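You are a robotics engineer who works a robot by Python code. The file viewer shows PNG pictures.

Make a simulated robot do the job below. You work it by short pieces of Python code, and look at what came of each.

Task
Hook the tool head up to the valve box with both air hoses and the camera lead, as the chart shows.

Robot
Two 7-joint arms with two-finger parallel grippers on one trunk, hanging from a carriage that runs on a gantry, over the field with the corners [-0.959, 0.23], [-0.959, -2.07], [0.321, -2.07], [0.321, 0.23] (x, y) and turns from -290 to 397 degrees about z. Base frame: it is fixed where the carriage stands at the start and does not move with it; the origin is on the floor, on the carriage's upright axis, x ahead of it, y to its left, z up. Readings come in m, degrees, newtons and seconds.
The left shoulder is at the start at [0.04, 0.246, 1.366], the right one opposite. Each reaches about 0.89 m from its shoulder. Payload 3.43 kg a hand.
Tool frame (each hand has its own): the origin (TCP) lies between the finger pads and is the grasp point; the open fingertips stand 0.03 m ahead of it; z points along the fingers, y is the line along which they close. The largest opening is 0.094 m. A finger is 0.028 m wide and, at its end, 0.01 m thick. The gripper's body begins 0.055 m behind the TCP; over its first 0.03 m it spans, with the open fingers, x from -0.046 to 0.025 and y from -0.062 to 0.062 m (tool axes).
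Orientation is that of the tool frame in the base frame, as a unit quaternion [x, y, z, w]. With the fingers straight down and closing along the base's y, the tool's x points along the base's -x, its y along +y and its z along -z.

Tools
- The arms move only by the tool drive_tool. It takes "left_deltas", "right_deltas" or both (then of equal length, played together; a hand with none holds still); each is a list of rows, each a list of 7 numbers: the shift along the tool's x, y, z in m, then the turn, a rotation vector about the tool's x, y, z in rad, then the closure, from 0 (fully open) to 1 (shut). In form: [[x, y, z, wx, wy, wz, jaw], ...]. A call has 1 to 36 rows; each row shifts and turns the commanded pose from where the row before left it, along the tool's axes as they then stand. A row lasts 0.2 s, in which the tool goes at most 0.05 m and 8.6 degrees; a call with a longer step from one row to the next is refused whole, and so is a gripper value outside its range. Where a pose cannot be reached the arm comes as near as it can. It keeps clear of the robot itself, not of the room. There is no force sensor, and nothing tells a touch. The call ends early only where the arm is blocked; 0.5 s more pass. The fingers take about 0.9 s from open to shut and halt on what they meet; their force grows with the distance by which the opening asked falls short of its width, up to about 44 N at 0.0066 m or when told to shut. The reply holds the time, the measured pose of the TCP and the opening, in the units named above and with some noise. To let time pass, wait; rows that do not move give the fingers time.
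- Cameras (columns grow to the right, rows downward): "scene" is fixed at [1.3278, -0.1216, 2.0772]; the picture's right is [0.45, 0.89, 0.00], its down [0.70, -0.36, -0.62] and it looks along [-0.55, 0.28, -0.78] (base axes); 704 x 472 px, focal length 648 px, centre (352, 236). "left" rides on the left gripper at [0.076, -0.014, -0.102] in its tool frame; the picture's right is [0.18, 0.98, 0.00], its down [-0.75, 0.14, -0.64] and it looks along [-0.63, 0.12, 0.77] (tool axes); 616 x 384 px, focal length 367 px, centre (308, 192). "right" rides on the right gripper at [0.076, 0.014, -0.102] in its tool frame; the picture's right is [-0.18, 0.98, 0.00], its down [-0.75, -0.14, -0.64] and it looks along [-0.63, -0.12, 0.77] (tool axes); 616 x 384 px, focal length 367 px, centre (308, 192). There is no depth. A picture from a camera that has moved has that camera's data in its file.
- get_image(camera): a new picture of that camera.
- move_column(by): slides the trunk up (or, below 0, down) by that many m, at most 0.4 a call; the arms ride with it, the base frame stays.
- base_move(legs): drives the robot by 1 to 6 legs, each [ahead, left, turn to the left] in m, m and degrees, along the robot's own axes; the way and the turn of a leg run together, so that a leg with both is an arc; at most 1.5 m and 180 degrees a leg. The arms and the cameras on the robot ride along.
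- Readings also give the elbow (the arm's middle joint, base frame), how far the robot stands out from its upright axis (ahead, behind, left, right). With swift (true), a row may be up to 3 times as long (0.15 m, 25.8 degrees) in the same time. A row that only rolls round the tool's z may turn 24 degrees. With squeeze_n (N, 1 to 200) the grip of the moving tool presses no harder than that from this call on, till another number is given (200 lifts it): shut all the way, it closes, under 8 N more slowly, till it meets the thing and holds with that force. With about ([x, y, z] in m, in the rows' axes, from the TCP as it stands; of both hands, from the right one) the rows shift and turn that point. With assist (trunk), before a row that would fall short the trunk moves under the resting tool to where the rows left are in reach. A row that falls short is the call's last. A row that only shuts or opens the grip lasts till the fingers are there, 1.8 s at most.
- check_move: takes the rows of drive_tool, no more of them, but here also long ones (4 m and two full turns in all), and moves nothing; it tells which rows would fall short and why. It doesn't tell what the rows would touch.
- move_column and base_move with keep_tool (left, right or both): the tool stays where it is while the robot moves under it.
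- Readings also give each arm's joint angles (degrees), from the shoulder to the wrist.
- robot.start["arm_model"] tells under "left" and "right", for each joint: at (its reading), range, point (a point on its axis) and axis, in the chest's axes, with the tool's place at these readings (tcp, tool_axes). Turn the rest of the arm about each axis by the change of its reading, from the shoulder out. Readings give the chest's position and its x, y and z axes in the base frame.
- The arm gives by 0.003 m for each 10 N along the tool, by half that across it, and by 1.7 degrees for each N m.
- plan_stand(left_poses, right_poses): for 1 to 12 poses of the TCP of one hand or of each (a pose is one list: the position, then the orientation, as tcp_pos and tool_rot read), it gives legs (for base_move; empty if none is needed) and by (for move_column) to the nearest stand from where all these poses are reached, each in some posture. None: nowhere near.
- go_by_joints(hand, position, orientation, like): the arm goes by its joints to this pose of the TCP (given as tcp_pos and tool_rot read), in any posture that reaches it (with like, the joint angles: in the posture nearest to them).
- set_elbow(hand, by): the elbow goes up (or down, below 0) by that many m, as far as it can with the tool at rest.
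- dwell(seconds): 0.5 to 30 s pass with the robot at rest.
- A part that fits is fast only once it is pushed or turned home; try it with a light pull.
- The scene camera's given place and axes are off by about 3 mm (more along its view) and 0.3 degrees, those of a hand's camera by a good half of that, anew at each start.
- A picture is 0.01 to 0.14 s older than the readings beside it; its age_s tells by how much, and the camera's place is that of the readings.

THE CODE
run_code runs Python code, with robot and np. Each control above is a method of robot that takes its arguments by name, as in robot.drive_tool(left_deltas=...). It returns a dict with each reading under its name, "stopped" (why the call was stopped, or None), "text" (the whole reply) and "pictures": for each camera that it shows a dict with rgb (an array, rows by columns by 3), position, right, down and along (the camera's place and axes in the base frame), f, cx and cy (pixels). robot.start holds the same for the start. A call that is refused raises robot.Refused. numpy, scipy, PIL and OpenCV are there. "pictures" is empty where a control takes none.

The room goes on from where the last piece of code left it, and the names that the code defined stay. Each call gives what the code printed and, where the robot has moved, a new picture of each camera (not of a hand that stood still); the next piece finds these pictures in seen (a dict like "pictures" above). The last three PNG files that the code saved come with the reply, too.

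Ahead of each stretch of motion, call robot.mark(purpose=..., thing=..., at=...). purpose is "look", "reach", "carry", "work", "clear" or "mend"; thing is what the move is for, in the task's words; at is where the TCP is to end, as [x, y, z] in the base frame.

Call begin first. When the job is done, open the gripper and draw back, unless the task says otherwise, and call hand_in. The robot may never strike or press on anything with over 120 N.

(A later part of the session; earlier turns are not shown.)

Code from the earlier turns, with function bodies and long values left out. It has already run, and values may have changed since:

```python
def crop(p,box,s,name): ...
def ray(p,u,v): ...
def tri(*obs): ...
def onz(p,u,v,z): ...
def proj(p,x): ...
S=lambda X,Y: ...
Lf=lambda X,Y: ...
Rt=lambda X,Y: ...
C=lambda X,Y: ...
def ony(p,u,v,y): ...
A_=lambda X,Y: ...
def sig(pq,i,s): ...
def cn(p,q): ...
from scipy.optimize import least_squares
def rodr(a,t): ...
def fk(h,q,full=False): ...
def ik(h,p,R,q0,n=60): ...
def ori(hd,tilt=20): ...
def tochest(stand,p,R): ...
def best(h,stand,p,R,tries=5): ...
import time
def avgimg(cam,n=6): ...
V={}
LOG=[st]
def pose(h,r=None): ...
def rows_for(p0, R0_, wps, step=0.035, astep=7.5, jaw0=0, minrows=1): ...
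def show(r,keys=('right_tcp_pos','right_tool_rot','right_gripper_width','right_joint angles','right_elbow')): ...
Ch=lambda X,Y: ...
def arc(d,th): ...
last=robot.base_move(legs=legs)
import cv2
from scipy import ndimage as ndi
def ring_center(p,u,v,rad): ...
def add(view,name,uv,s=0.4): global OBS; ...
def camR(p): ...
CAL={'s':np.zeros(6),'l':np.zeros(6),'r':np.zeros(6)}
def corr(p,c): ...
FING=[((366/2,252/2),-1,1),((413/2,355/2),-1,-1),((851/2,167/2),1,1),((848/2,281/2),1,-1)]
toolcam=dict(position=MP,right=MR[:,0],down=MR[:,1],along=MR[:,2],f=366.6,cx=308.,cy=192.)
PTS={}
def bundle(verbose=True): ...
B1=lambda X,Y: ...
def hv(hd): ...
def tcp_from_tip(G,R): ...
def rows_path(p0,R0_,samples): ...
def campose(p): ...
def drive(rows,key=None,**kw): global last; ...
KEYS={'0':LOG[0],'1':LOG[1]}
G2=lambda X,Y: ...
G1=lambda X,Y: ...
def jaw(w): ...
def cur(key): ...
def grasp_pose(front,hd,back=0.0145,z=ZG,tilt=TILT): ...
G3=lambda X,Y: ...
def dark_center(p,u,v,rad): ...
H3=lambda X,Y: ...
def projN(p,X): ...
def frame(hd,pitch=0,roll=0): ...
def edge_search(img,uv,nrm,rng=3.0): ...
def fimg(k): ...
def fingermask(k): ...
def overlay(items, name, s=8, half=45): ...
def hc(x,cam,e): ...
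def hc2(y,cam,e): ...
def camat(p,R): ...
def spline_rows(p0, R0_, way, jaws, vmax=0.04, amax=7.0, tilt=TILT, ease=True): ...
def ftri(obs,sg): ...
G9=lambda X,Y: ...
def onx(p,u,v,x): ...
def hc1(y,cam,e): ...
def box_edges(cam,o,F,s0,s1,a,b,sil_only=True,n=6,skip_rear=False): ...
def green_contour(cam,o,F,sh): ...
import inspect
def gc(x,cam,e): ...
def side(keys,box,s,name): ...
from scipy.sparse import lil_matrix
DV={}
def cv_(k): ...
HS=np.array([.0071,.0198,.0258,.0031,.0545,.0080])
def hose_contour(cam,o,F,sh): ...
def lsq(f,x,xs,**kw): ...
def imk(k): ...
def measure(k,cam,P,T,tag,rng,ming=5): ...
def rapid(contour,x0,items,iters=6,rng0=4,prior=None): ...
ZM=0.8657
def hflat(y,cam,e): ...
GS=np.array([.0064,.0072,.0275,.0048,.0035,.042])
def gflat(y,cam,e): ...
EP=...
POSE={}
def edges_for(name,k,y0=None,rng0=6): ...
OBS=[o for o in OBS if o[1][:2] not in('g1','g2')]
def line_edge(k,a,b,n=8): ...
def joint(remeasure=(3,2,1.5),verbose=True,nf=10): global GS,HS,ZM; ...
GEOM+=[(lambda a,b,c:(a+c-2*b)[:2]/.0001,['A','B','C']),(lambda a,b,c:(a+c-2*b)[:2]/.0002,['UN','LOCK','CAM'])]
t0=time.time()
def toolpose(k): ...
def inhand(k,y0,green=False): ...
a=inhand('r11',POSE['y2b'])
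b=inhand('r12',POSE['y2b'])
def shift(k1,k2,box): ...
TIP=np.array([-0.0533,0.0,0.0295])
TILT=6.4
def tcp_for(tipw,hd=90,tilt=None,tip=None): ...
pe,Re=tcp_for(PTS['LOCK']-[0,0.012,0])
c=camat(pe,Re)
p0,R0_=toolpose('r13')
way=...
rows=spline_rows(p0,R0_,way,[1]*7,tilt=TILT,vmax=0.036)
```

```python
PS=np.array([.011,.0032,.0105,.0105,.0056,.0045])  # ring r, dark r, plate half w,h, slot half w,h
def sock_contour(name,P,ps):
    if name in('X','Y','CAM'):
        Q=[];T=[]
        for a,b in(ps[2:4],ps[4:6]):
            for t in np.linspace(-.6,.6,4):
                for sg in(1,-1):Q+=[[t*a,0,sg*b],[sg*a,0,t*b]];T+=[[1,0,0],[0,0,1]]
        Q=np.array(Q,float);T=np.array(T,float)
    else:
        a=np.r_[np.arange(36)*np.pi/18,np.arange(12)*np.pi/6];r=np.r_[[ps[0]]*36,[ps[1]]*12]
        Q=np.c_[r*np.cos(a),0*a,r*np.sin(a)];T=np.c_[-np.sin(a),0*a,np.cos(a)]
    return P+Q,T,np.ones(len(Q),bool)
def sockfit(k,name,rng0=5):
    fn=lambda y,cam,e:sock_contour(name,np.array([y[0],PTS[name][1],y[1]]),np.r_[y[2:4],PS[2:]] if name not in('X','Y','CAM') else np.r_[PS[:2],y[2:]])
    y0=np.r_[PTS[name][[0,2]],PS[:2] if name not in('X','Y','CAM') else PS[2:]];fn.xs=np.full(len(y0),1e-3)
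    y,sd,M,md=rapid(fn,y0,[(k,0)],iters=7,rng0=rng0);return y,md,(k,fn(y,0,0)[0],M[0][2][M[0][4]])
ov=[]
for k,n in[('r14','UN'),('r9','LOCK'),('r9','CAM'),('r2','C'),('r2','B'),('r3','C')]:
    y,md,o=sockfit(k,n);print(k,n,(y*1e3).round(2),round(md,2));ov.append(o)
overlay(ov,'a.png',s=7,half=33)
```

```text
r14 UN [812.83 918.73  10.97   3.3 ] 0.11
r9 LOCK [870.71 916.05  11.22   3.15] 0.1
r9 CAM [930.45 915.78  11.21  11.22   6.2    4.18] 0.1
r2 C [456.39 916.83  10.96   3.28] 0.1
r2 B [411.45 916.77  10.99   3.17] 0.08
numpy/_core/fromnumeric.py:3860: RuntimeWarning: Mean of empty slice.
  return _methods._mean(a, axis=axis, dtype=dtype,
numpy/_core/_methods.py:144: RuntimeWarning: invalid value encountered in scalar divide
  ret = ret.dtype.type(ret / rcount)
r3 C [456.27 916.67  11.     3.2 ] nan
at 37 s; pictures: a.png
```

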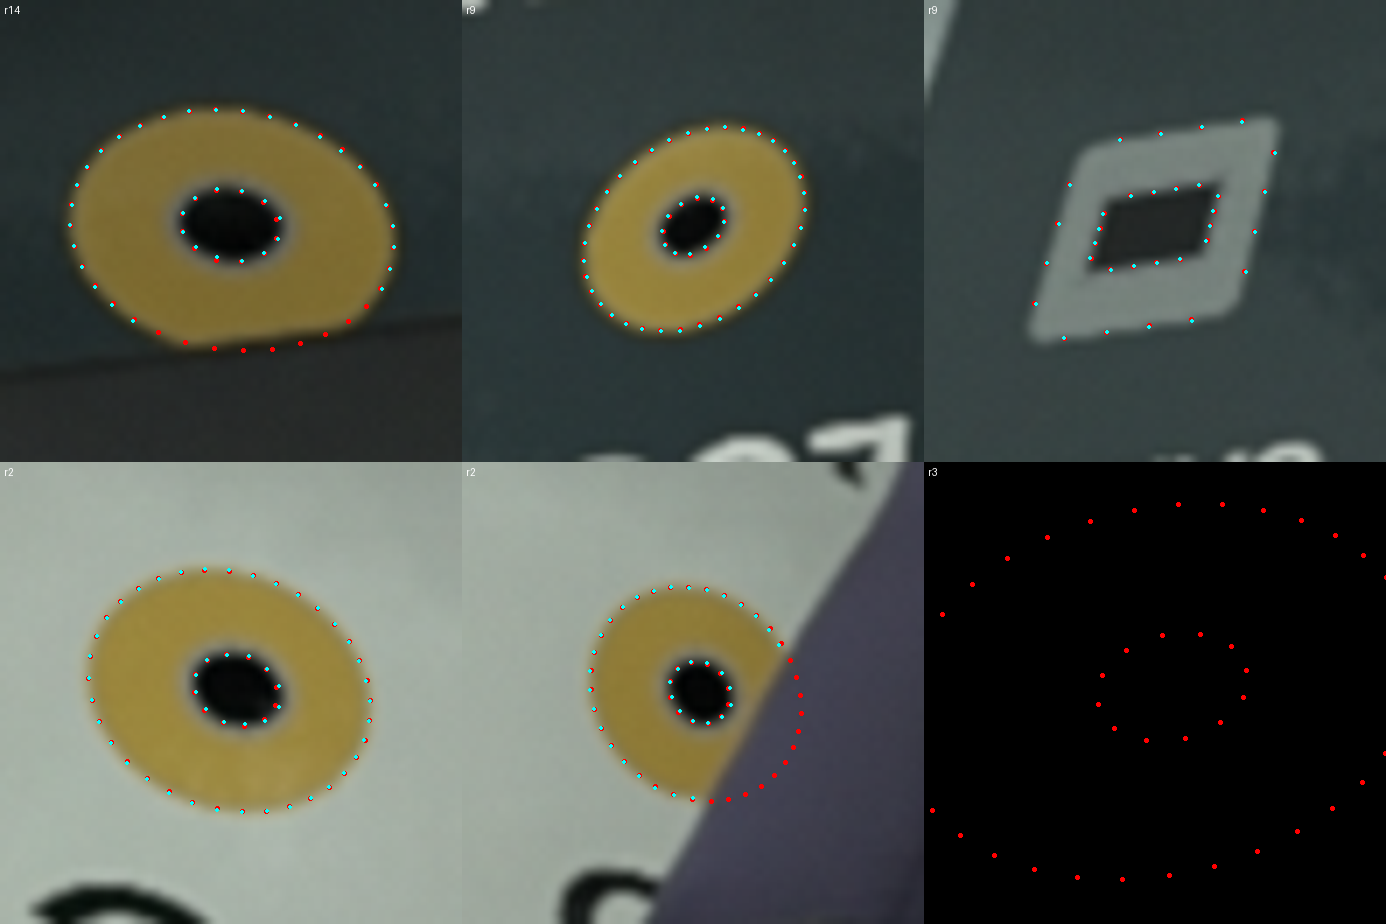

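```python
def fit_line(k,a,b,rng=2.5,n=14):
    a=np.array(a,float);b=np.array(b,float)
    for rg in(rng,1.5):
        uv=a+np.linspace(0,1,n)[:,None]*(b-a);t=(b-a)/np.linalg.norm(b-a);nr=np.tile([t[1],-t[0]],(n,1));d,g=edge_search(imk(k)[0],uv,nr,rg)
        c=np.polyfit(np.linspace(0,1,n),d,1,w=g);a,b=a+nr[0]*c[1],b+nr[0]*(c[0]+c[1])
    return a,b
def isect(l1,l2):
    h=np.cross(np.cross([*l1[0],1],[*l1[1],1]),np.cross([*l2[0],1],[*l2[1],1]));return h[:2]/h[2]
Q=lambda X,Y:(100+X/3.2,60+Y/3.2)
bot=fit_line('r14',Q(880,335),Q(1170,291));bot2=fit_line('r14',Q(290,425),Q(400,408))
cBL=isect(bot,fit_line('r14',Q(1218,312),Q(1325,525)));cBR=isect((bot[1],bot2[0]),fit_line('r14',Q(266,450),Q(203,670)))
mfr=isect(fit_line('r14',(75,112.3),(280,74)),fit_line('r14',(10,44),(60,105)));print(cBL,cBR,mfr)
Q9=lambda X,Y:(X/3.3,60+Y/3.3)
c9=isect(fit_line('r9',Q9(300,345),Q9(870,247)),fit_line('r9',Q9(263,375),Q9(190,600)));print(c9)
add('r14','hBL',cBL,.5);add('r14','hBR',cBR,.5);add('r14','mFR',mfr,.4);add('r9','hBR',c9,.5)
def patch_match(k1,uv1,half,k2,y,rng=7):
    # point on the panel plane seen at uv1 in k1 -> its pixel in k2
    c1,c2=cv_(k1),cv_(k2);X=ony(c1,*uv1,y);u2=proj(c2,X)
    yy,xx=np.mgrid[-half[1]:half[1]+1,-half[0]:half[0]+1];W=np.array([proj(c1,ony(c2,u2[0]+a,u2[1]+b,y)) for a,b in zip(xx.ravel(),yy.ravel())])
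    g1=imk(k1)[0].mean(2);g2=cv2.GaussianBlur(imk(k2)[0].mean(2),(0,0),.8);a=ndi.map_coordinates(g1,[W[:,1]-.5,W[:,0]-.5],order=3);m1=ndi.map_coordinates(imk(k1)[1]*1.,[W[:,1]-.5,W[:,0]-.5],order=0)<.5
    def cost(d):
        co=[u2[1]+d[1]+yy.ravel()-.5,u2[0]+d[0]+xx.ravel()-.5];b=ndi.map_coordinates(g2,co,order=1);m=m1&(ndi.map_coordinates(imk(k2)[1]*1.,co,order=0)<.5)
        return -np.corrcoef(a[m],b[m])[0,1] if m.sum()>60 else 0
    d0=min(((cost((i,j)),i,j) for i in range(-rng,rng+1) for j in range(-rng,rng+1)))[1:]
    from scipy.optimize import minimize
    s=minimize(cost,d0,method='Nelder-Mead',options=dict(initial_simplex=np.array(d0)+[[0,0],[.5,0],[0,.5]],xatol=.02));return u2+s.x,s.x,-s.fun
uvT=Q9(800,310);r=patch_match('r9',uvT,(16,11),'r14',0.404);print(r);add('r9','tT',uvT,.15);add('r14','tT',r[0],.2)
SE=[('r14','UN'),('r14','LOCK'),('r14','CAM'),('r9','LOCK'),('r9','CAM'),('r2','C'),('r2','B'),('r3','B'),('r4','B'),('r5','A')]
print([(k,n,proj(cv_(k),PTS[n]).round()) for k,n in SE])
add('r14','UN',dark_center(V['r14'],*Q(1098,524),11),.3)
src=inspect.getsource(joint) if False else None
```

```text
[475.7203 149.3228] [185.0952 193.5436] [ 66.4646 114.3481]
[ 82.3575 165.5436]
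(array([389.4413, 179.7676]), array([-1.0651,  3.9975]), np.float64(0.989483686318218))
[('r14', 'UN', array([445., 219.])), ('r14', 'LOCK', array([329., 235.])), ('r14', 'CAM', array([221., 249.])), ('r9', 'LOCK', array([185., 206.])), ('r9', 'CAM', array([104., 219.])), ('r2', 'C', array([ 43., 204.])), ('r2', 'B', array([111., 231.])), ('r3', 'B', array([ 36., 319.])), ('r4', 'B', array([ 36., 322.])), ('r5', 'A', array([ -0., 349.]))]
at 37 s; pictures: none, as the robot has not moved
```

```python
from scipy.optimize._numdiff import approx_derivative,group_columns
VS=np.array([.0007,.0007,.0007,.0015,.0015,.0015]);PS=np.array([.011,.00323,.0112,.0112,.0062,.0042])
def joint(remeasure=(3,2,1.5),verbose=1,lastviews=3):
    global HS,GS,ZM,PS,COV,BLK
    for rg in remeasure:
        names=sorted({o[1] for o in OBS if sum(1 for q in OBS if q[1]==o[1])>1});ob=[o for o in OBS if o[1] in names]
        ek=[(n,k) for n,(_,ks) in EP.items() for k in ks]
        views=sorted({o[0] for o in ob}|{k for _,k in ek}|{k for k,_ in SE});dviews=[k for k in views if k[0]!='s']
        B={};xs=[];x0=[]
        def blk(name,v,s):
            B[name]=np.arange(len(x0),len(x0)+len(v));x0.extend(v);xs.extend(np.broadcast_to(s,len(v)))
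        for c in'slr':blk('cal'+c,CAL[c],1e-3)
        for k in dviews:blk('v'+k,DV.get(k,np.zeros(6)),1e-3)
        for n in names:blk('p'+n,PTS[n] if n in PTS else tri(*[(cv_(o[0]),o[2],o[3]) for o in ob if o[1]==n])[0],1e-3)
        blk('HS',HS,1e-3);blk('GS',GS,1e-3);blk('ZM',[ZM],1e-3);blk('fing',[.013,.027],1e-3);blk('PS',PS,1e-3)
        for n in EP:blk('e'+n,POSE[n],[1e-3,1e-3,1,5][:len(POSE[n])])
        x0=np.array(x0,float);xs=np.array(xs,float)
        def cam(x,k):return corr(corr(V[k],x[B['v'+k]]) if 'v'+k in B else V[k],x[B['cal'+k[0]]])
        def cont(x,n,c):
            y=x[B['e'+n]];zm_=x[B['ZM']][0]
            if n[0]=='g':sh=x[B['GS']];return green_contour(c,np.r_[y[:2],zm_+sh[1]],frame(y[2]),sh)
            sh=x[B['HS']];return hose_contour(c,np.r_[y[:2],zm_+sh[0]],frame(y[2],0,y[3]),sh)
        terms=[]
        def cb(k):return ['cal'+k[0]]+(['v'+k] if 'v'+k in B else [])
        for o in ob:terms.append((lambda x,cs,o=o:(proj(cs[o[0]],x[B['p'+o[1]]])-o[2:4])/o[4],cb(o[0])+['p'+o[1]]))
        for n,k in ek:
            q,nr,ok=measure(k,cam(x0,k),*cont(x0,n,cam(x0,k)),rg)
            terms.append((lambda x,cs,n=n,k=k,q=q,nr=nr,ok=ok:((projN(cs[k],cont(x,n,cs[k])[0])-q)*nr).sum(1)[ok]/0.7,cb(k)+['e'+n,'ZM','GS' if n[0]=='g' else 'HS']))
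        for k,n in SE:
            q,nr,ok=measure(k,cam(x0,k),*sock_contour(n,PTS[n],PS),rg,ming=8)
            terms.append((lambda x,cs,n=n,k=k,q=q,nr=nr,ok=ok:((projN(cs[k],sock_contour(n,x[B['p'+n]],x[B['PS']])[0])-q)*nr).sum(1)[ok]/0.4,cb(k)+['p'+n,'PS']))
        terms.append((lambda x,cs:x[B['cals']]/[.003,.003,.008,.005,.005,.005],['cals']))
        for c in'lr':terms.append((lambda x,cs,c=c:x[B['cal'+c]]/[.0018,.0018,.003,.003,.003,.003],['cal'+c]))
        for k in dviews:terms.append((lambda x,cs,k=k:x[B['v'+k]]/VS,['v'+k]))
        for n in EP:
            if n[0]!='g':terms.append((lambda x,cs,n=n:x[B['e'+n]][3:]/10,['e'+n]))
        terms.append((lambda x,cs:(x[B['GS']][4:5]-.004)/.0007,['GS']))
        terms.append((lambda x,cs:np.concatenate([(proj(corr(toolcam,x[B['calr']]),[sx*x[B['fing'][0]],sy*0.0475,x[B['fing'][1]]])-uv) for uv,sy,sx in FING])/1.0,['calr','fing']))
        for fn,pn_ in GEOM:terms.append((lambda x,cs,fn=fn,pn_=pn_:np.atleast_1d(fn(*[x[B['p'+n]] for n in pn_])),['p'+n for n in pn_]))
        def f(x,split=False):
            cs={k:cam(x,k) for k in views};r=[t(x,cs) for t,_ in terms];return r if split else np.concatenate(r)
        r=f(x0,True);Sp=lil_matrix((sum(map(len,r)),len(x0)),dtype=int);i=0
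        for ri,(_,bl) in zip(r,terms):
            if len(ri):
                for b in bl:Sp[i:i+len(ri),B[b][0]:B[b][-1]+1]=1
            i+=len(ri)
        Sp=Sp.tocsc();grp=group_columns(Sp);x=x0.copy()
        for it in range(3):
            r0=f(x);J=approx_derivative(lambda d:f(x+d*xs),np.zeros(len(x)),method='2-point',abs_step=1e-4,f0=r0,sparsity=(Sp,grp)).toarray()
            w=1/np.sqrt(1+(r0/1.5)**2);H=J.T@(J*w[:,None])+1e-6*np.eye(len(x));x=x-np.linalg.solve(H,J.T@(w*r0))*xs
        COV=np.linalg.inv(H)*np.outer(xs,xs);BLK=B;sd=np.sqrt(np.diag(COV))
        for c in'slr':CAL[c]=x[B['cal'+c]]
        for k in dviews:DV[k]=x[B['v'+k]]
        for n in names:PTS[n]=x[B['p'+n]]
        for n in EP:POSE[n]=x[B['e'+n]]
        HS,GS,ZM,PS=x[B['HS']],x[B['GS']],x[B['ZM']][0],x[B['PS']]
    r=f(x,True)
    if verbose:
        for b in ['calr','HS','GS','PS','ZM','fing']:print(b,(x[B[b]]*1e3).round(2),(sd[B[b]]*1e3).round(2))
        for n in names:
            if n[0].isupper() or verbose>1:print(n,(PTS[n]*1e3).round(2),(sd[B['p'+n]]*1e3).round(2))
        print('edge rms px',np.sqrt(np.mean(np.concatenate(r[len(ob):len(ob)+len(ek)])**2))*.7,'pt outliers',[(o[0],o[1],(ri*o[4]).round(1).tolist()) for o,ri in zip(ob,r) if np.abs(ri).max()>2.2])
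        print('sock',[(k,n,len(ri),round(float(np.sqrt(np.mean(ri**2))*.4),2)) for (k,n),ri in zip(SE,r[len(ob)+len(ek):]) if len(ri)])
        for k in sorted(dviews,key=lambda k:int(k[1:]))[-lastviews:]:print(k,(DV[k]*1e3).round(2))
SEall=SE[:-1];SE=[s for s in SEall if s[0] not in('r14',)]
GEOM.append((lambda a,b:(a[1]-b[1])/.0007,['tT','LOCK']))
joint((3,),verbose=0);SE=SEall;joint((2.5,1.5),verbose=2,lastviews=20)
```

```text
calr [ 1.05  0.33 -0.66  1.91  0.91  3.14] [0.29 0.96 0.99 1.47 1.31 1.2 ]
HS [ 7.13 19.33 27.03  3.21 56.28  7.95] [0.03 0.11 0.17 0.02 0.29 0.09]
GS [ 6.33  7.13 26.66  4.57  4.88 40.82] [0.04 0.07 0.15 0.15 0.28 0.36]
PS [11.09  3.26 11.14 11.18  6.23  4.16] [0.04 0.04 0.11 0.12 0.11 0.12]
ZM [864.98] [1.36]
fing [12.89 27.23] [0.25 1.5 ]
A [366.24 405.64 916.5 ] [0.59 0.75 1.35]
B [411.38 405.55 916.53] [0.52 0.7  1.35]
C [456.53 405.48 916.47] [0.5  0.73 1.35]
CAM [930.42 403.92 916.71] [0.76 0.93 1.49]
LOCK [870.87 404.06 916.77] [0.62 0.86 1.48]
UN [811.28 404.2  916.73] [0.55 0.81 1.48]
X [511.19 404.69 916.5 ] [0.98 1.1  1.35]
Y [556.12 404.63 916.5 ] [0.99 1.09 1.35]
hBL [777.72 405.63 863.79] [0.67 1.   1.73]
hBR [964.08 405.89 862.85] [1.04 1.16 1.75]
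hTL [778.59 406.06 959.17] [0.96 1.15 1.91]
hTR [964.05 406.47 958.81] [1.08 1.1  1.57]
mFL [321.72 334.6  863.39] [0.84 0.75 1.46]
mFR [999.72 334.29 863.39] [0.96 0.85 1.47]
tT [831.9  404.15 879.68] [0.58 0.92 1.54]
vBL [333.59 405.4  865.16] [1.11 1.76 3.04]
vBR [589.52 405.5  865.66] [0.93 1.25 2.1 ]
vTL [331.5  408.77 958.51] [1.   1.68 2.57]
vTR [590.55 407.18 957.96] [1.01 1.26 2.01]
edge rms px 0.37299953552045023 pt outliers []
sock [('r14', 'UN', 39, 0.19), ('r14', 'LOCK', 9, 0.08), ('r14', 'CAM', 6, 0.19), ('r9', 'LOCK', 48, 0.19), ('r9', 'CAM', 32, 0.13), ('r2', 'C', 48, 0.2), ('r2', 'B', 36, 0.17), ('r3', 'B', 10, 0.07), ('r4', 'B', 9, 0.03)]
l0 [-0.07  0.02  0.01  0.02 -0.06  0.07]
r0 [ 0.05 -0.33 -0.15  0.72  0.38 -0.92]
r1 [ 0.26  0.14 -0.22 -0.58  0.28 -0.12]
r2 [-0.55  0.1  -0.24 -0.51  0.74  2.62]
r3 [-0.68 -0.85  0.48 -1.87  2.45  3.49]
r4 [-0.73 -0.28  0.98 -1.61  4.12  3.86]
r5 [ 0.4   0.65  0.05 -0.68  0.3  -0.2 ]
r6 [ 0.47  0.29 -0.75 -0.35 -1.83 -2.32]
r7 [ 0.43  0.06 -0.68  0.68 -0.36 -0.36]
r8 [ 0.71 -0.71 -0.67  3.13  0.32 -1.23]
r9 [-0.31  0.7   0.56 -1.19 -0.08 -0.35]
r10 [ 0.47  0.18  0.18  0.17 -1.11  0.29]
r11 [-0.79 -0.35  0.16  1.28 -0.17 -0.71]
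r12 [-0.56  0.31 -0.07  0.54 -1.86  0.27]
r13 [ 1.26  0.38  0.17  1.15 -0.84 -0.8 ]
r14 [ 0.66 -1.17 -0.2   0.64  0.36  0.16]
at 37 s; pictures: none, as the robot has not moved
```

```python
a=inhand('r11',POSE['y2b']);b=inhand('r12',POSE['y2b'])
TIP=b[0]+HS[4]*b[1][:,0];TIP[1]=0;AX=b[1][:,0].copy();AX[1]=0;print(TIP)
def report(k,sock):
    p_,R_=toolpose(k);t=p_+R_@TIP;ax=R_@AX
    print(k,'tip',t,'tip-socket mm',((t-PTS[sock])*1e3).round(2),'axis hd',np.degrees(np.arctan2(ax[1],ax[0])).round(2),'pitch',np.degrees(np.arcsin(ax[2])).round(2),'roll',np.degrees(np.arcsin(R_[2,1])).round(2));return p_,R_,t
p_,R_,t=report('r14','LOCK')
print('reading',pose('right')[0],'cam',cur('14')[0],'fit',p_,'cmd',pe)
cs=cv_('s14');c=proj(cs,PTS['LOCK']);print(c,proj(cs,t))
crop(V['s14'],(435,325,495,380),16,'a.png')
```

```text
r11 [  0.3755   0.205  179.221   -1.8997] sd [0.0001 0.     0.0724 2.6133] md 0.16 57 
 rear [ 0.0061 -0.0004  0.0225] tip [-0.0496 -0.0011  0.0306] axis [-0.9897 -0.0127  0.1423] tcp [0.3727 0.2045 0.8953] tilt 8.18013982032086
r12 [  0.375    0.205  178.4949  -3.1127] sd [0.0001 0.0001 0.6144 4.4148] md 0.33 14 
 rear [0.002  0.0002 0.0239] tip [-0.0539 -0.0008  0.0301] axis [-0.9937 -0.0165  0.1107] tcp [0.3757 0.205  0.8961] tilt 6.351026892762122
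[-0.0539  0.      0.0301]
r14 tip [0.8696 0.3909 0.9159] tip-socket mm [ -1.32 -13.13  -0.89] axis hd 89.7 pitch -0.06 roll -0.22
reading [0.8711 0.3333 0.9404] cam [0.8701 0.3349 0.9407] fit [0.8692 0.334  0.9399] cmd [0.8708 0.3351 0.9393]
[477.8329 345.6096] [471.9437 347.9389]
at 37 s; pictures: a.png
```

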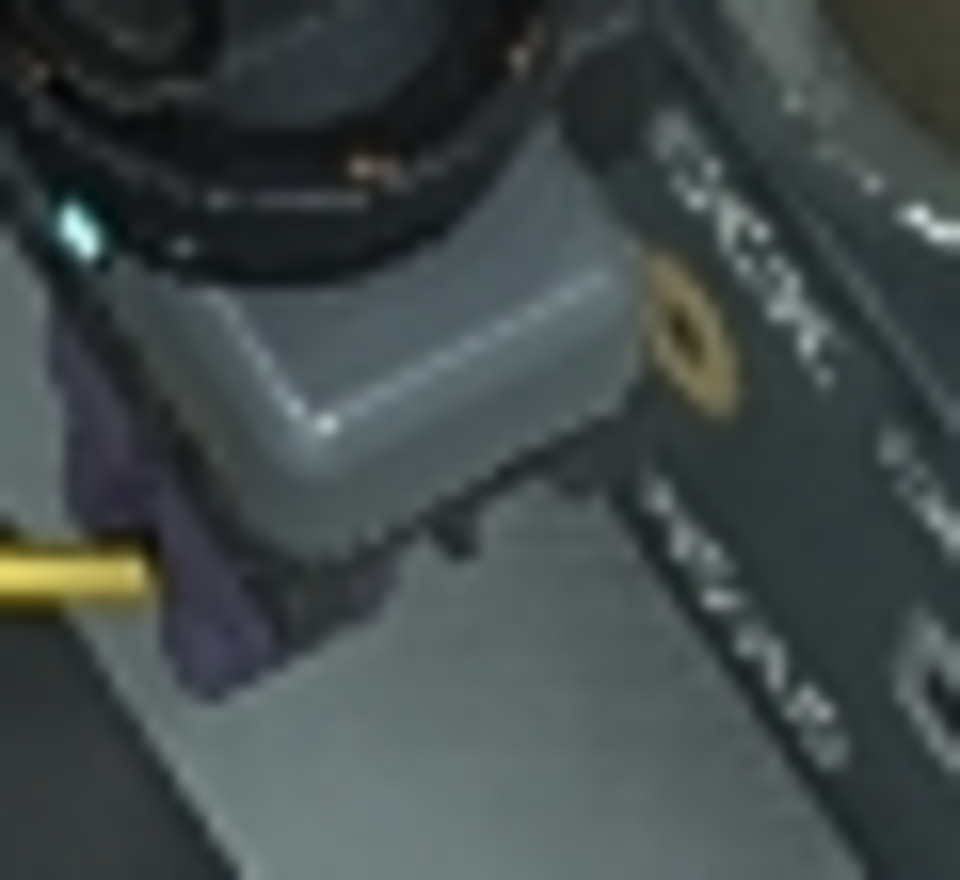

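```python
def localize(k,socks,ref=None,patches=(),rng0=6,init=None):
    # fit only this picture's pose against the fixed map
    DV[k]=np.zeros(6) if init is None else init
    def cam(d):return corr(corr(V[k],d),CAL['r'])
    pm=[]
    for uv,half,y in patches:
        u2,dd,cc=patch_match(ref,uv,half,k,y)
        if cc>.85:pm.append((ony(cv_(ref),*uv,y),u2))
        else:print('patch weak',uv,cc)
    for it in range(7):
        M=[]
        for n in socks:
            P,T,tag=sock_contour(n,PTS[n],PS);M.append((P,*measure(k,cam(DV[k]),P,T,tag,max(1.5,(rng0 if not pm else 3)*.65**it),ming=8)))
        def f(d):
            c=cam(d);r=[d/VS]+[(proj(c,X)-u)/.2 for X,u in pm]
            if not(pm and it==0):r+=[((projN(c,P)-q)*n).sum(1)[ok]/.4 for P,q,n,ok in M]
            return np.concatenate(r)
        DV[k],sd,fun=lsq(f,DV[k],np.full(6,1e-3),nf=12)
    print('loc',k,(DV[k]*1e3).round(2),'n',[int(m[3].sum()) for m in M],len(pm),'rms',np.sqrt(np.mean(fun[6:]**2)).round(2),'patch res',fun[6:6+2*len(pm)].round(1))
def move_tip(k,sock,dys,lat=True,hd=90,jw=1,extra=(0,0)):
    # rows that put the tip on the socket's axis, at the given depths (m past the face)
    p_,R_=toolpose(k);t=p_+R_@TIP;R1=ori(hd,np.degrees(np.arcsin(AX[2]))) if lat else R_;smp=[]
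    for dy in dys:
        tw=PTS[sock]+[extra[0],dy,extra[1]] if lat else np.array([t[0],PTS[sock][1]+dy,t[2]])
        smp.append((tw-R1@TIP,R1,jw))
    return rows_path(p_,R_,smp),smp[-1][0]
rows,pe=move_tip('r14','LOCK',[-.008,-.004,-.002])
robot.mark(purpose='carry',thing='yellow air hose to LOCK',at=pe.tolist())
drive(rows,'15')
PATCH14=[(tuple(np.array([389.4,179.8])),(16,11),PTS['tT'][1]),((468,158),(14,14),.4056),((192,200),(12,12),.4058)]
localize('r15',['UN','LOCK','CAM'],'r14',PATCH14);report('r15','LOCK')
crop(V['r15'],(100,60,540,300),3.2,'a.png')
```

```text
stopped: None t 37.7
right_tcp_pos=[0.8712, 0.3458, 0.9413]
right_tool_rot=[-0.705, 0.707, 0.036, 0.04]
right_gripper_width=0.0122
right_joint angles=[79.1, 37.4, -107.6, 36.0, -61.8, 14.1, 86.7]
right_elbow=[0.7732, 0.0618, 1.299]
campose [0.8719 0.3456 0.9406] hd 89.76 tilt 6.17 roll -0.29
loc r15 [ 1.03 -0.7  -0.92 -1.01 -0.08 -0.61] n [48, 10, 13] 3 rms 0.61 patch res [-0.   0.5  1.2  1.3 -0.3 -0.3]
r15 tip [0.8711 0.4016 0.9168] tip-socket mm [ 0.24 -2.48  0.  ] axis hd 89.78 pitch -0.13 roll -0.33
at 38 s; pictures: scene, right, a.png
```

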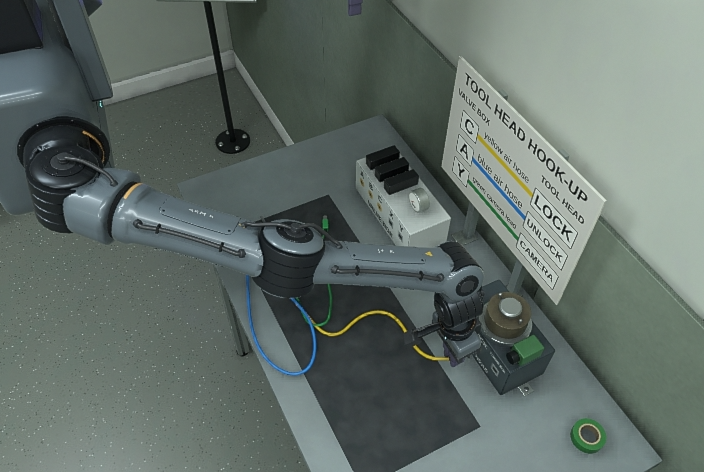

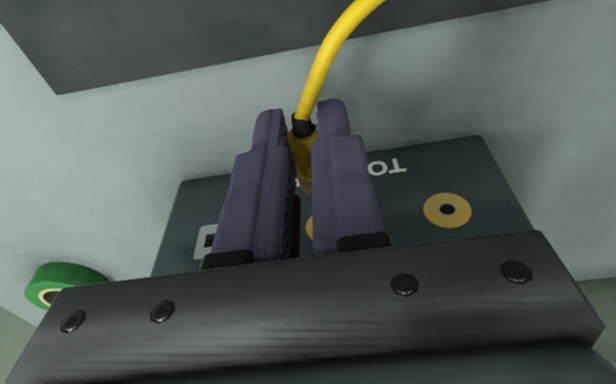

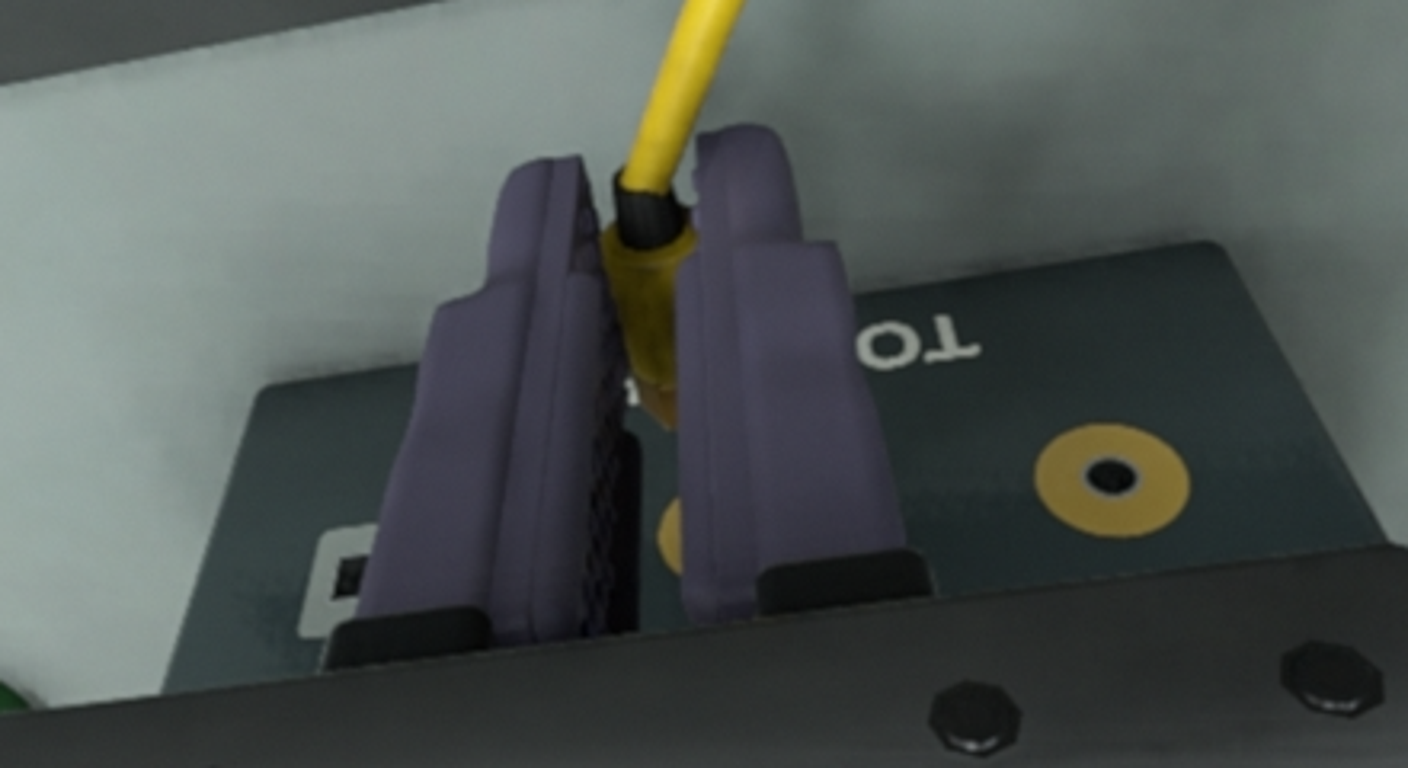

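```python
def rel(k,ds,jw=1):
    # world-frame steps (mm), as rows in the tool's axes
    R_=toolpose(k)[1];return [[*map(float,R_.T@(np.array(d)*1e-3)),0,0,0,jw] for d in ds]
robot.mark(purpose='work',thing='yellow air hose into LOCK',at=(toolpose('r15')[0]+[0,.0075,0]).tolist())
drive(rel('r15',[(-.2,2,0),(0,2.5,0),(0,3,0)]),'16')
localize('r16',['UN','LOCK','CAM'],'r14',PATCH14);report('r16','LOCK')
side(['r15','r16'],(265,90,345,260),6,'a.png')
```

```text
stopped: None t 38.9
right_tcp_pos=[0.8705, 0.3509, 0.9397]
right_tool_rot=[-0.705, 0.707, 0.035, 0.039]
right_gripper_width=0.0122
right_joint angles=[78.7, 34.2, -109.2, 30.6, -62.1, 16.8, 85.6]
right_elbow=[0.756, 0.0722, 1.2924]
campose [0.8714 0.3498 0.9413] hd 89.67 tilt 6.04 roll -0.19
loc r16 [ 1.34 -1.44  1.   -0.43 -0.3  -2.65] n [48, 11, 18] 3 rms 0.62 patch res [ 0.   0.2  0.4  0.4 -0.4 -0.1]
r16 tip [0.8704 0.4066 0.9154] tip-socket mm [-0.43  2.56 -1.4 ] axis hd 89.76 pitch -0.31 roll -0.31
at 39 s; pictures: scene, right, a.png
```

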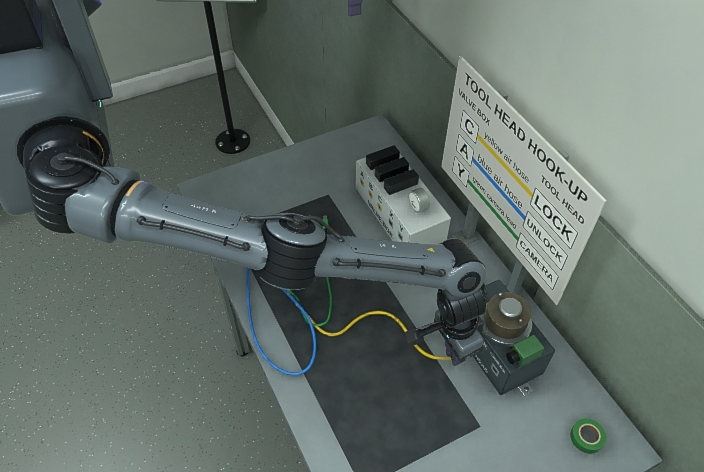

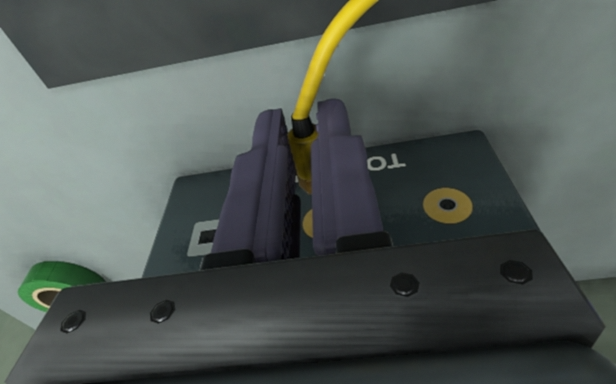

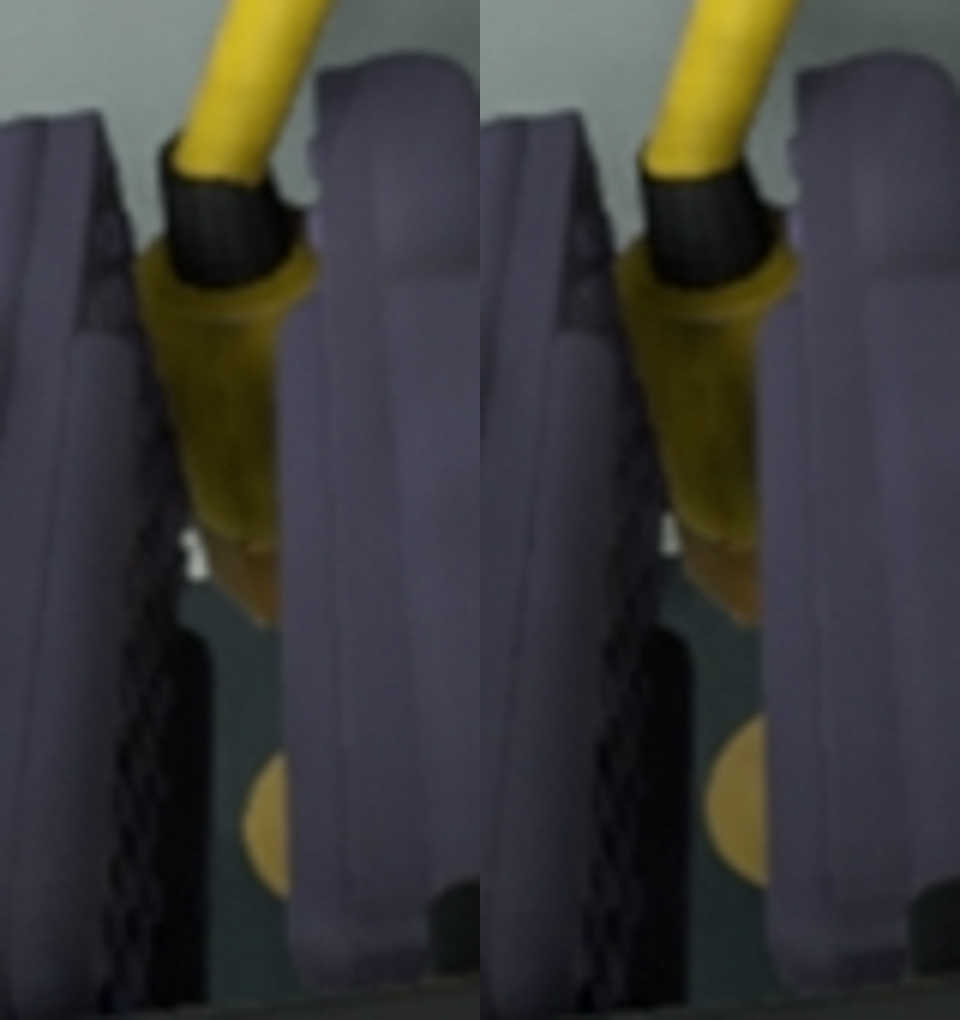

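```python
for r in LOG[-6:]:print(r['chest position'],r['right_joint angles'],r['trunk travel left (down, up)'])
print(last['text'])
print(robot.check_move(right_deltas=rel('r16',[(0,5,0)]*6))['text'])
KP=dict(b1=([.38,.087,.896],ori(184,6.4)),b1u=([.39,.10,.96],ori(180,6.4)),y1=([.376,.155,.896],ori(180,6.4)),g2=([.425,.277,.897],ori(156,15)),A=([.366,.382,.941],ori(90,6.4)),Ap=([.366,.33,.945],ori(90,6.4)),C=([.456,.382,.941],ori(90,6.4)),Y=([.556,.38,.94],ori(90,15)),LOCK=([.871,.382,.941],ori(90,6.4)),CAM=([.93,.382,.94],ori(90,15)))
out=[]
for hd in (82,90,98):
  for y in (-0.2,-0.17,-0.14):
    for z in (1.29,1.33,1.366):
      stand=(0.315,y,hd,z);ms=[];j4=[]
      for k,(p,R) in KP.items():
        pc,Rc=tochest(stand,p,R);q,e,mg=ik('right',pc,Rc,np.radians([72,25,-100,90,-62,-10,80]),45)
        ms.append(round(mg) if e<0.002 else -99);j4.append(round(np.degrees(q[3])))
      out.append((min(ms),stand,ms,j4[-2:]))
for o in sorted(out,reverse=True):print(o)
```

```text
[0.3068, -0.199, 1.369] [74.8, 14.9, -109.0, 90.5, -59.4, -11.6, 65.7] [-0.519, 0.262]
[0.3066, -0.1989, 1.3688] [75.2, 14.1, -109.2, 90.3, -61.1, -12.3, 67.2] [-0.519, 0.262]
[0.3067, -0.199, 1.3688] [77.0, 14.8, -107.6, 92.5, -63.3, -11.4, 68.7] [-0.519, 0.262]
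[0.3062, -0.2002, 1.3634] [79.2, 41.1, -106.2, 42.5, -61.5, 11.3, 88.5] [-0.519, 0.262]
[0.306, -0.1998, 1.3634] [79.1, 37.4, -107.6, 36.0, -61.8, 14.1, 86.7] [-0.519, 0.262]
[0.306, -0.2004, 1.3633] [78.7, 34.2, -109.2, 30.6, -62.1, 16.8, 85.6] [-0.519, 0.262]
clock: 38.9
left_tcp_pos: [0.1472, 0.4736, 1.2934]
left_tool_rot: [-0.658, 0.753, -0.001, 0.0]
left_gripper_width: 0.0938
left_joint angles: [120.8, 4.9, -144.9, 40.7, -83.9, 57.8, 113.2]
left_elbow: [0.0953, 0.1729, 1.5173]
right_tcp_pos: [0.8705, 0.3509, 0.9397]
right_tool_rot: [-0.705, 0.707, 0.035, 0.039]
right_gripper_width: 0.0122
right_joint angles: [78.7, 34.2, -109.2, 30.6, -62.1, 16.8, 85.6]
right_elbow: [0.756, 0.0722, 1.2924]
right joints allow a turn about the tool's z of: [100.0, -280.0]
trunk travel left (down, up): [-0.519, 0.262]
robot x, y, heading: [0.306, -0.1994, 82.6]
stands out: [0.696, 0.094, 0.335, 0.538]
chest position: [0.306, -0.2004, 1.3633]
chest axes: [[0.1339, 0.991, -0.0005], [-0.991, 0.1339, 0.0], [0.0, 0.0005, 1.0]]
every row is in reach
(9, (0.315, -0.17, 98, 1.366), [17, 11, 18, 27, 9, 9, 12, 18, 21, 31], [60, 57])
(9, (0.315, -0.17, 90, 1.366), [17, 16, 19, 25, 9, 9, 12, 17, 19, 27], [48, 46])
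(9, (0.315, -0.17, 90, 1.33), [17, 12, 18, 23, 9, 9, 11, 15, 16, 24], [53, 51])
(9, (0.315, -0.2, 98, 1.366), [18, 15, 19, 27, 9, 9, 12, 18, 20, 29], [48, 46])
(9, (0.315, -0.2, 98, 1.33), [17, 10, 18, 24, 9, 9, 11, 16, 16, 25], [53, 51])
(9, (0.315, -0.2, 90, 1.366), [18, 18, 19, 25, 9, 9, 12, 17, 19, 27], [32, 29])
(9, (0.315, -0.2, 90, 1.33), [18, 16, 19, 23, 9, 9, 11, 15, 16, 23], [39, 37])
(9, (0.315, -0.2, 82, 1.366), [18, 18, 19, 24, 9, 9, 11, 17, 11, 15], [19, 17])
(8, (0.315, -0.14, 90, 1.366), [17, 12, 18, 25, 9, 8, 11, 17, 19, 28], [60, 57])
(8, (0.315, -0.14, 82, 1.366), [17, 17, 18, 24, 9, 8, 11, 16, 18, 26], [47, 44])
(8, (0.315, -0.14, 82, 1.33), [17, 12, 18, 23, 8, 9, 11, 15, 16, 23], [52, 50])
(8, (0.315, -0.14, 82, 1.29), [15, 8, 19, 22, 8, 9, 11, 14, 13, 19], [57, 54])
(8, (0.315, -0.17, 82, 1.366), [18, 18, 19, 24, 8, 9, 11, 17, 18, 25], [29, 27])
(8, (0.315, -0.17, 82, 1.33), [18, 17, 19, 23, 8, 9, 11, 15, 15, 22], [37, 35])
(8, (0.315, -0.17, 82, 1.29), [18, 13, 19, 22, 8, 9, 10, 14, 13, 19], [43, 41])
(8, (0.315, -0.2, 90, 1.29), [18, 12, 18, 22, 8, 9, 10, 14, 13, 19], [45, 42])
(8, (0.315, -0.2, 82, 1.33), [18, 19, 19, 23, 8, 8, 10, 15, 20, 19], [22, 21])
(7, (0.315, -0.14, 90, 1.33), [16, 7, 18, 23, 9, 7, 11, 15, 16, 24], [64, 61])
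(7, (0.315, -0.17, 90, 1.29), [14, 7, 18, 22, 9, 8, 10, 14, 13, 20], [58, 55])
(7, (0.315, -0.2, 82, 1.29), [19, 18, 19, 22, 7, 8, 10, 14, 17, 22], [25, 24])
(6, (0.315, -0.14, 98, 1.366), [16, 7, 18, 27, 9, 6, 11, 18, 22, 34], [69, 66])
(6, (0.315, -0.17, 98, 1.33), [14, 6, 17, 24, 9, 7, 11, 15, 17, 27], [64, 61])
(6, (0.315, -0.2, 98, 1.29), [13, 6, 17, 22, 9, 8, 10, 13, 13, 20], [57, 54])
(3, (0.315, -0.14, 90, 1.29), [10, 3, 18, 21, 9, 3, 10, 13, 13, 20], [67, 65])
(2, (0.315, -0.17, 98, 1.29), [9, 2, 17, 21, 9, 3, 10, 13, 13, 22], [67, 64])
(1, (0.315, -0.14, 98, 1.33), [11, 2, 17, 24, 9, 1, 11, 15, 18, 29], [72, 70])
(-99, (0.315, -0.14, 98, 1.29), [5, -99, 14, 21, 7, -99, 10, 12, 13, 23], [75, 72])
at 39 s; pictures: scene
```

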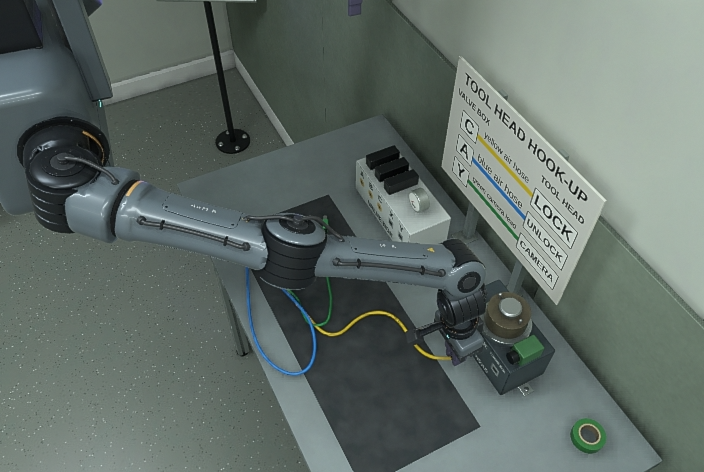

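```python
robot.mark(purpose='mend',thing='yellow air hose (draw clear, to stand closer)',at=(toolpose('r16')[0]-[0,.013,0]).tolist())
drive(rel('r16',[(0,-6,0),(0,-9,0)]),'17')
localize('r17',['UN','LOCK','CAM'],'r14',PATCH14);report('r17','LOCK')
h0=np.radians(82.6);d=np.array([0.313-0.306,-0.176+0.1994]);dl=np.array([np.cos(h0)*d[0]+np.sin(h0)*d[1],-np.sin(h0)*d[0]+np.cos(h0)*d[1]]);a1=arc(dl,13)
robot.mark(purpose='mend',thing='yellow air hose (stand closer for reach)',at=toolpose('r17')[0].tolist())
last=robot.base_move(legs=[[*map(float,a1),13]],keep_tool='right');LOG.append(last);print(last['text'])
def snap(key):
    V['r'+key]=robot.get_image(camera='right')['pictures']['right'];V['s'+key]=robot.get_image(camera='scene')['pictures']['scene'];KEYS[key]=last
snap('18');localize('r18',['UN','LOCK','CAM'],'r14',PATCH14);report('r18','LOCK')
```

```text
stopped: None t 40.3
right_tcp_pos=[0.87, 0.3376, 0.9388]
right_tool_rot=[0.707, -0.705, -0.039, -0.038]
right_gripper_width=0.0122
right_joint angles=[78.8, 40.0, -105.9, 40.2, -61.8, 12.1, 87.0]
right_elbow=[0.7831, 0.0505, 1.3007]
campose [0.8708 0.336  0.9411] hd 90.2 tilt 6.31 roll 0.16
loc r17 [ 1.15 -1.09  1.53 -0.57 -1.38 -1.05] n [42, 10, 8] 3 rms 0.53 patch res [ 0.1  0.2 -1.6  0.6 -0.2  0.3]
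r17 tip [0.8697 0.3935 0.9154] tip-socket mm [ -1.17 -10.58  -1.42] axis hd 90.19 pitch -0.03 roll 0.06
clock: 42.8
left_tcp_pos: [0.007, 0.4452, 1.2937]
left_tool_rot: [0.739, -0.674, -0.001, -0.001]
left_gripper_width: 0.0938
left_joint angles: [120.6, 5.4, -144.0, 41.1, -83.9, 56.9, 113.5]
left_elbow: [0.0219, 0.1431, 1.5174]
right_tcp_pos: [0.87, 0.3372, 0.9404]
right_tool_rot: [0.706, -0.706, -0.039, -0.04]
right_gripper_width: 0.0122
right_joint angles: [75.1, 70.8, -100.9, 69.4, -58.6, 3.3, 95.6]
right_elbow: [0.8514, 0.05, 1.3216]
trunk travel left (down, up): [-0.519, 0.262]
robot x, y, heading: [0.3119, -0.174, 95.1]
stands out: [0.697, 0.094, 0.338, 0.653]
chest position: [0.3118, -0.1748, 1.366]
chest axes: [[-0.0922, 0.9957, 0.0004], [-0.9957, -0.0922, 0.0], [0.0001, -0.0004, 1.0]]
loc r18 [ 0.09 -1.12  0.88 -0.11 -1.7   0.2 ] n [43, 10, 9] 3 rms 0.54 patch res [ 0.4  0.3 -1.8  0.3 -0.1 -0.1]
r18 tip [0.8693 0.3938 0.9159] tip-socket mm [ -1.54 -10.27  -0.86] axis hd 90.01 pitch -0.07 roll -0.09
at 43 s; pictures: scene, right, left
```

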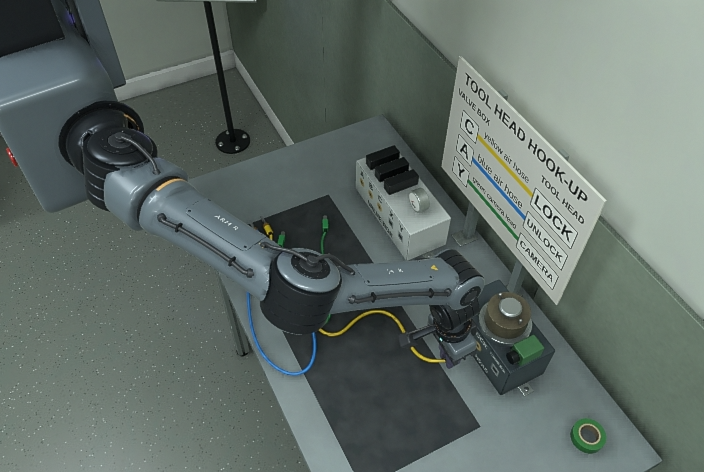

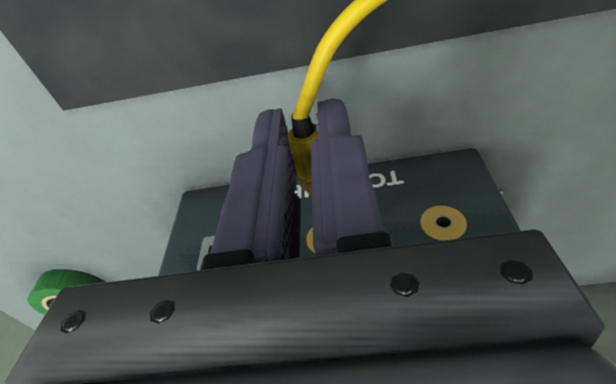

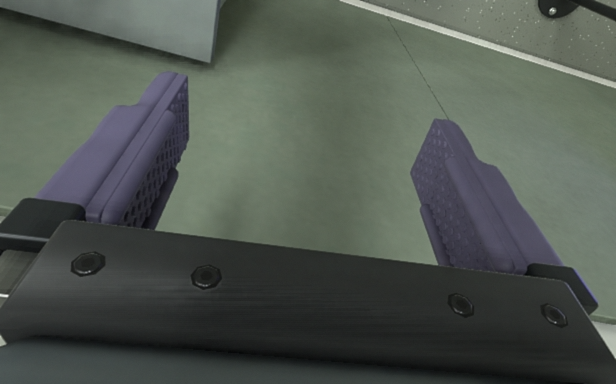

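```python
rows,pe=move_tip('r18','LOCK',[-.006,-.003,-.0015])
robot.mark(purpose='carry',thing='yellow air hose to LOCK',at=pe.tolist())
drive(rows,'19')
localize('r19',['UN','LOCK','CAM'],'r14',PATCH14);report('r19','LOCK')
```

```text
stopped: None t 44.0
right_tcp_pos=[0.8713, 0.3461, 0.9414]
right_tool_rot=[0.707, -0.705, -0.039, -0.039]
right_gripper_width=0.0122
right_joint angles=[75.3, 69.1, -100.9, 66.5, -59.1, 4.2, 94.7]
right_elbow=[0.8425, 0.0569, 1.3224]
campose [0.8709 0.3462 0.9414] hd 90.0 tilt 6.29 roll -0.08
loc r19 [-0.19 -0.93 -0.08 -0.77 -0.23 -0.33] n [48, 9, 13] 3 rms 0.58 patch res [ 0.2  0.4  0.8  1.   0.1 -0.3]
r19 tip [0.8711 0.4025 0.9168] tip-socket mm [ 0.19 -1.6   0.04] axis hd 90.0 pitch -0.03 roll -0.11
at 44 s; pictures: scene, right
```

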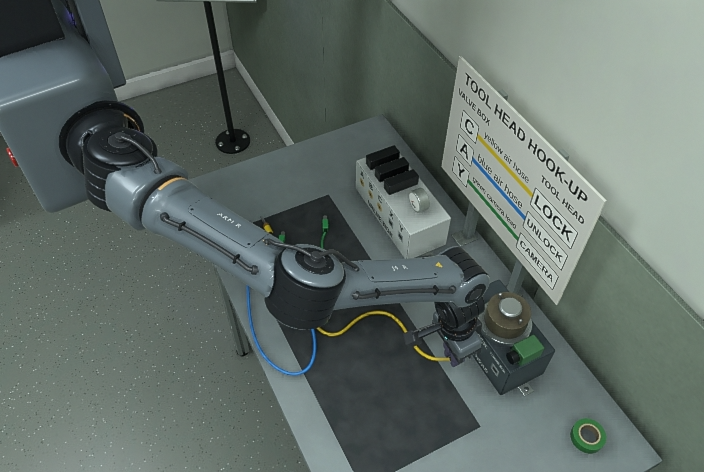

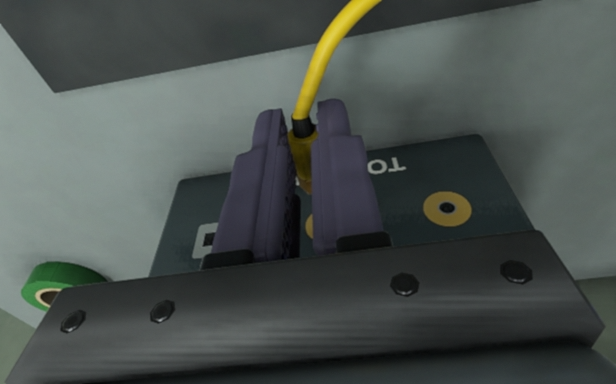

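```python
robot.mark(purpose='work',thing='yellow air hose into LOCK',at=(toolpose('r19')[0]+[0,.0075,0]).tolist())
drive(rel('r19',[(-.15,2,0),(0,2.5,0),(0,3,0)]),'20')
localize('r20',['UN','LOCK','CAM'],'r14',PATCH14);report('r20','LOCK')
side(['r19','r20'],(265,90,345,260),6,'a.png')
```

```text
stopped: None t 45.0
right_tcp_pos=[0.8715, 0.3512, 0.939]
right_tool_rot=[-0.706, 0.706, 0.035, 0.037]
right_gripper_width=0.0122
right_joint angles=[75.3, 67.6, -100.9, 64.4, -59.6, 4.7, 94.2]
right_elbow=[0.8372, 0.0632, 1.3191]
campose [0.8712 0.3514 0.9404] hd 90.0 tilt 5.87 roll -0.13
loc r20 [ 0.16 -1.61 -0.16 -0.76  0.06  0.  ] n [48, 11, 17] 3 rms 0.66 patch res [ 0.2  0.1  1.6  1.4 -0.1 -0.1]
r20 tip [0.8709 0.4071 0.9151] tip-socket mm [ 0.01  3.   -1.7 ] axis hd 90.0 pitch -0.44 roll -0.14
at 45 s; pictures: scene, right, a.png
```

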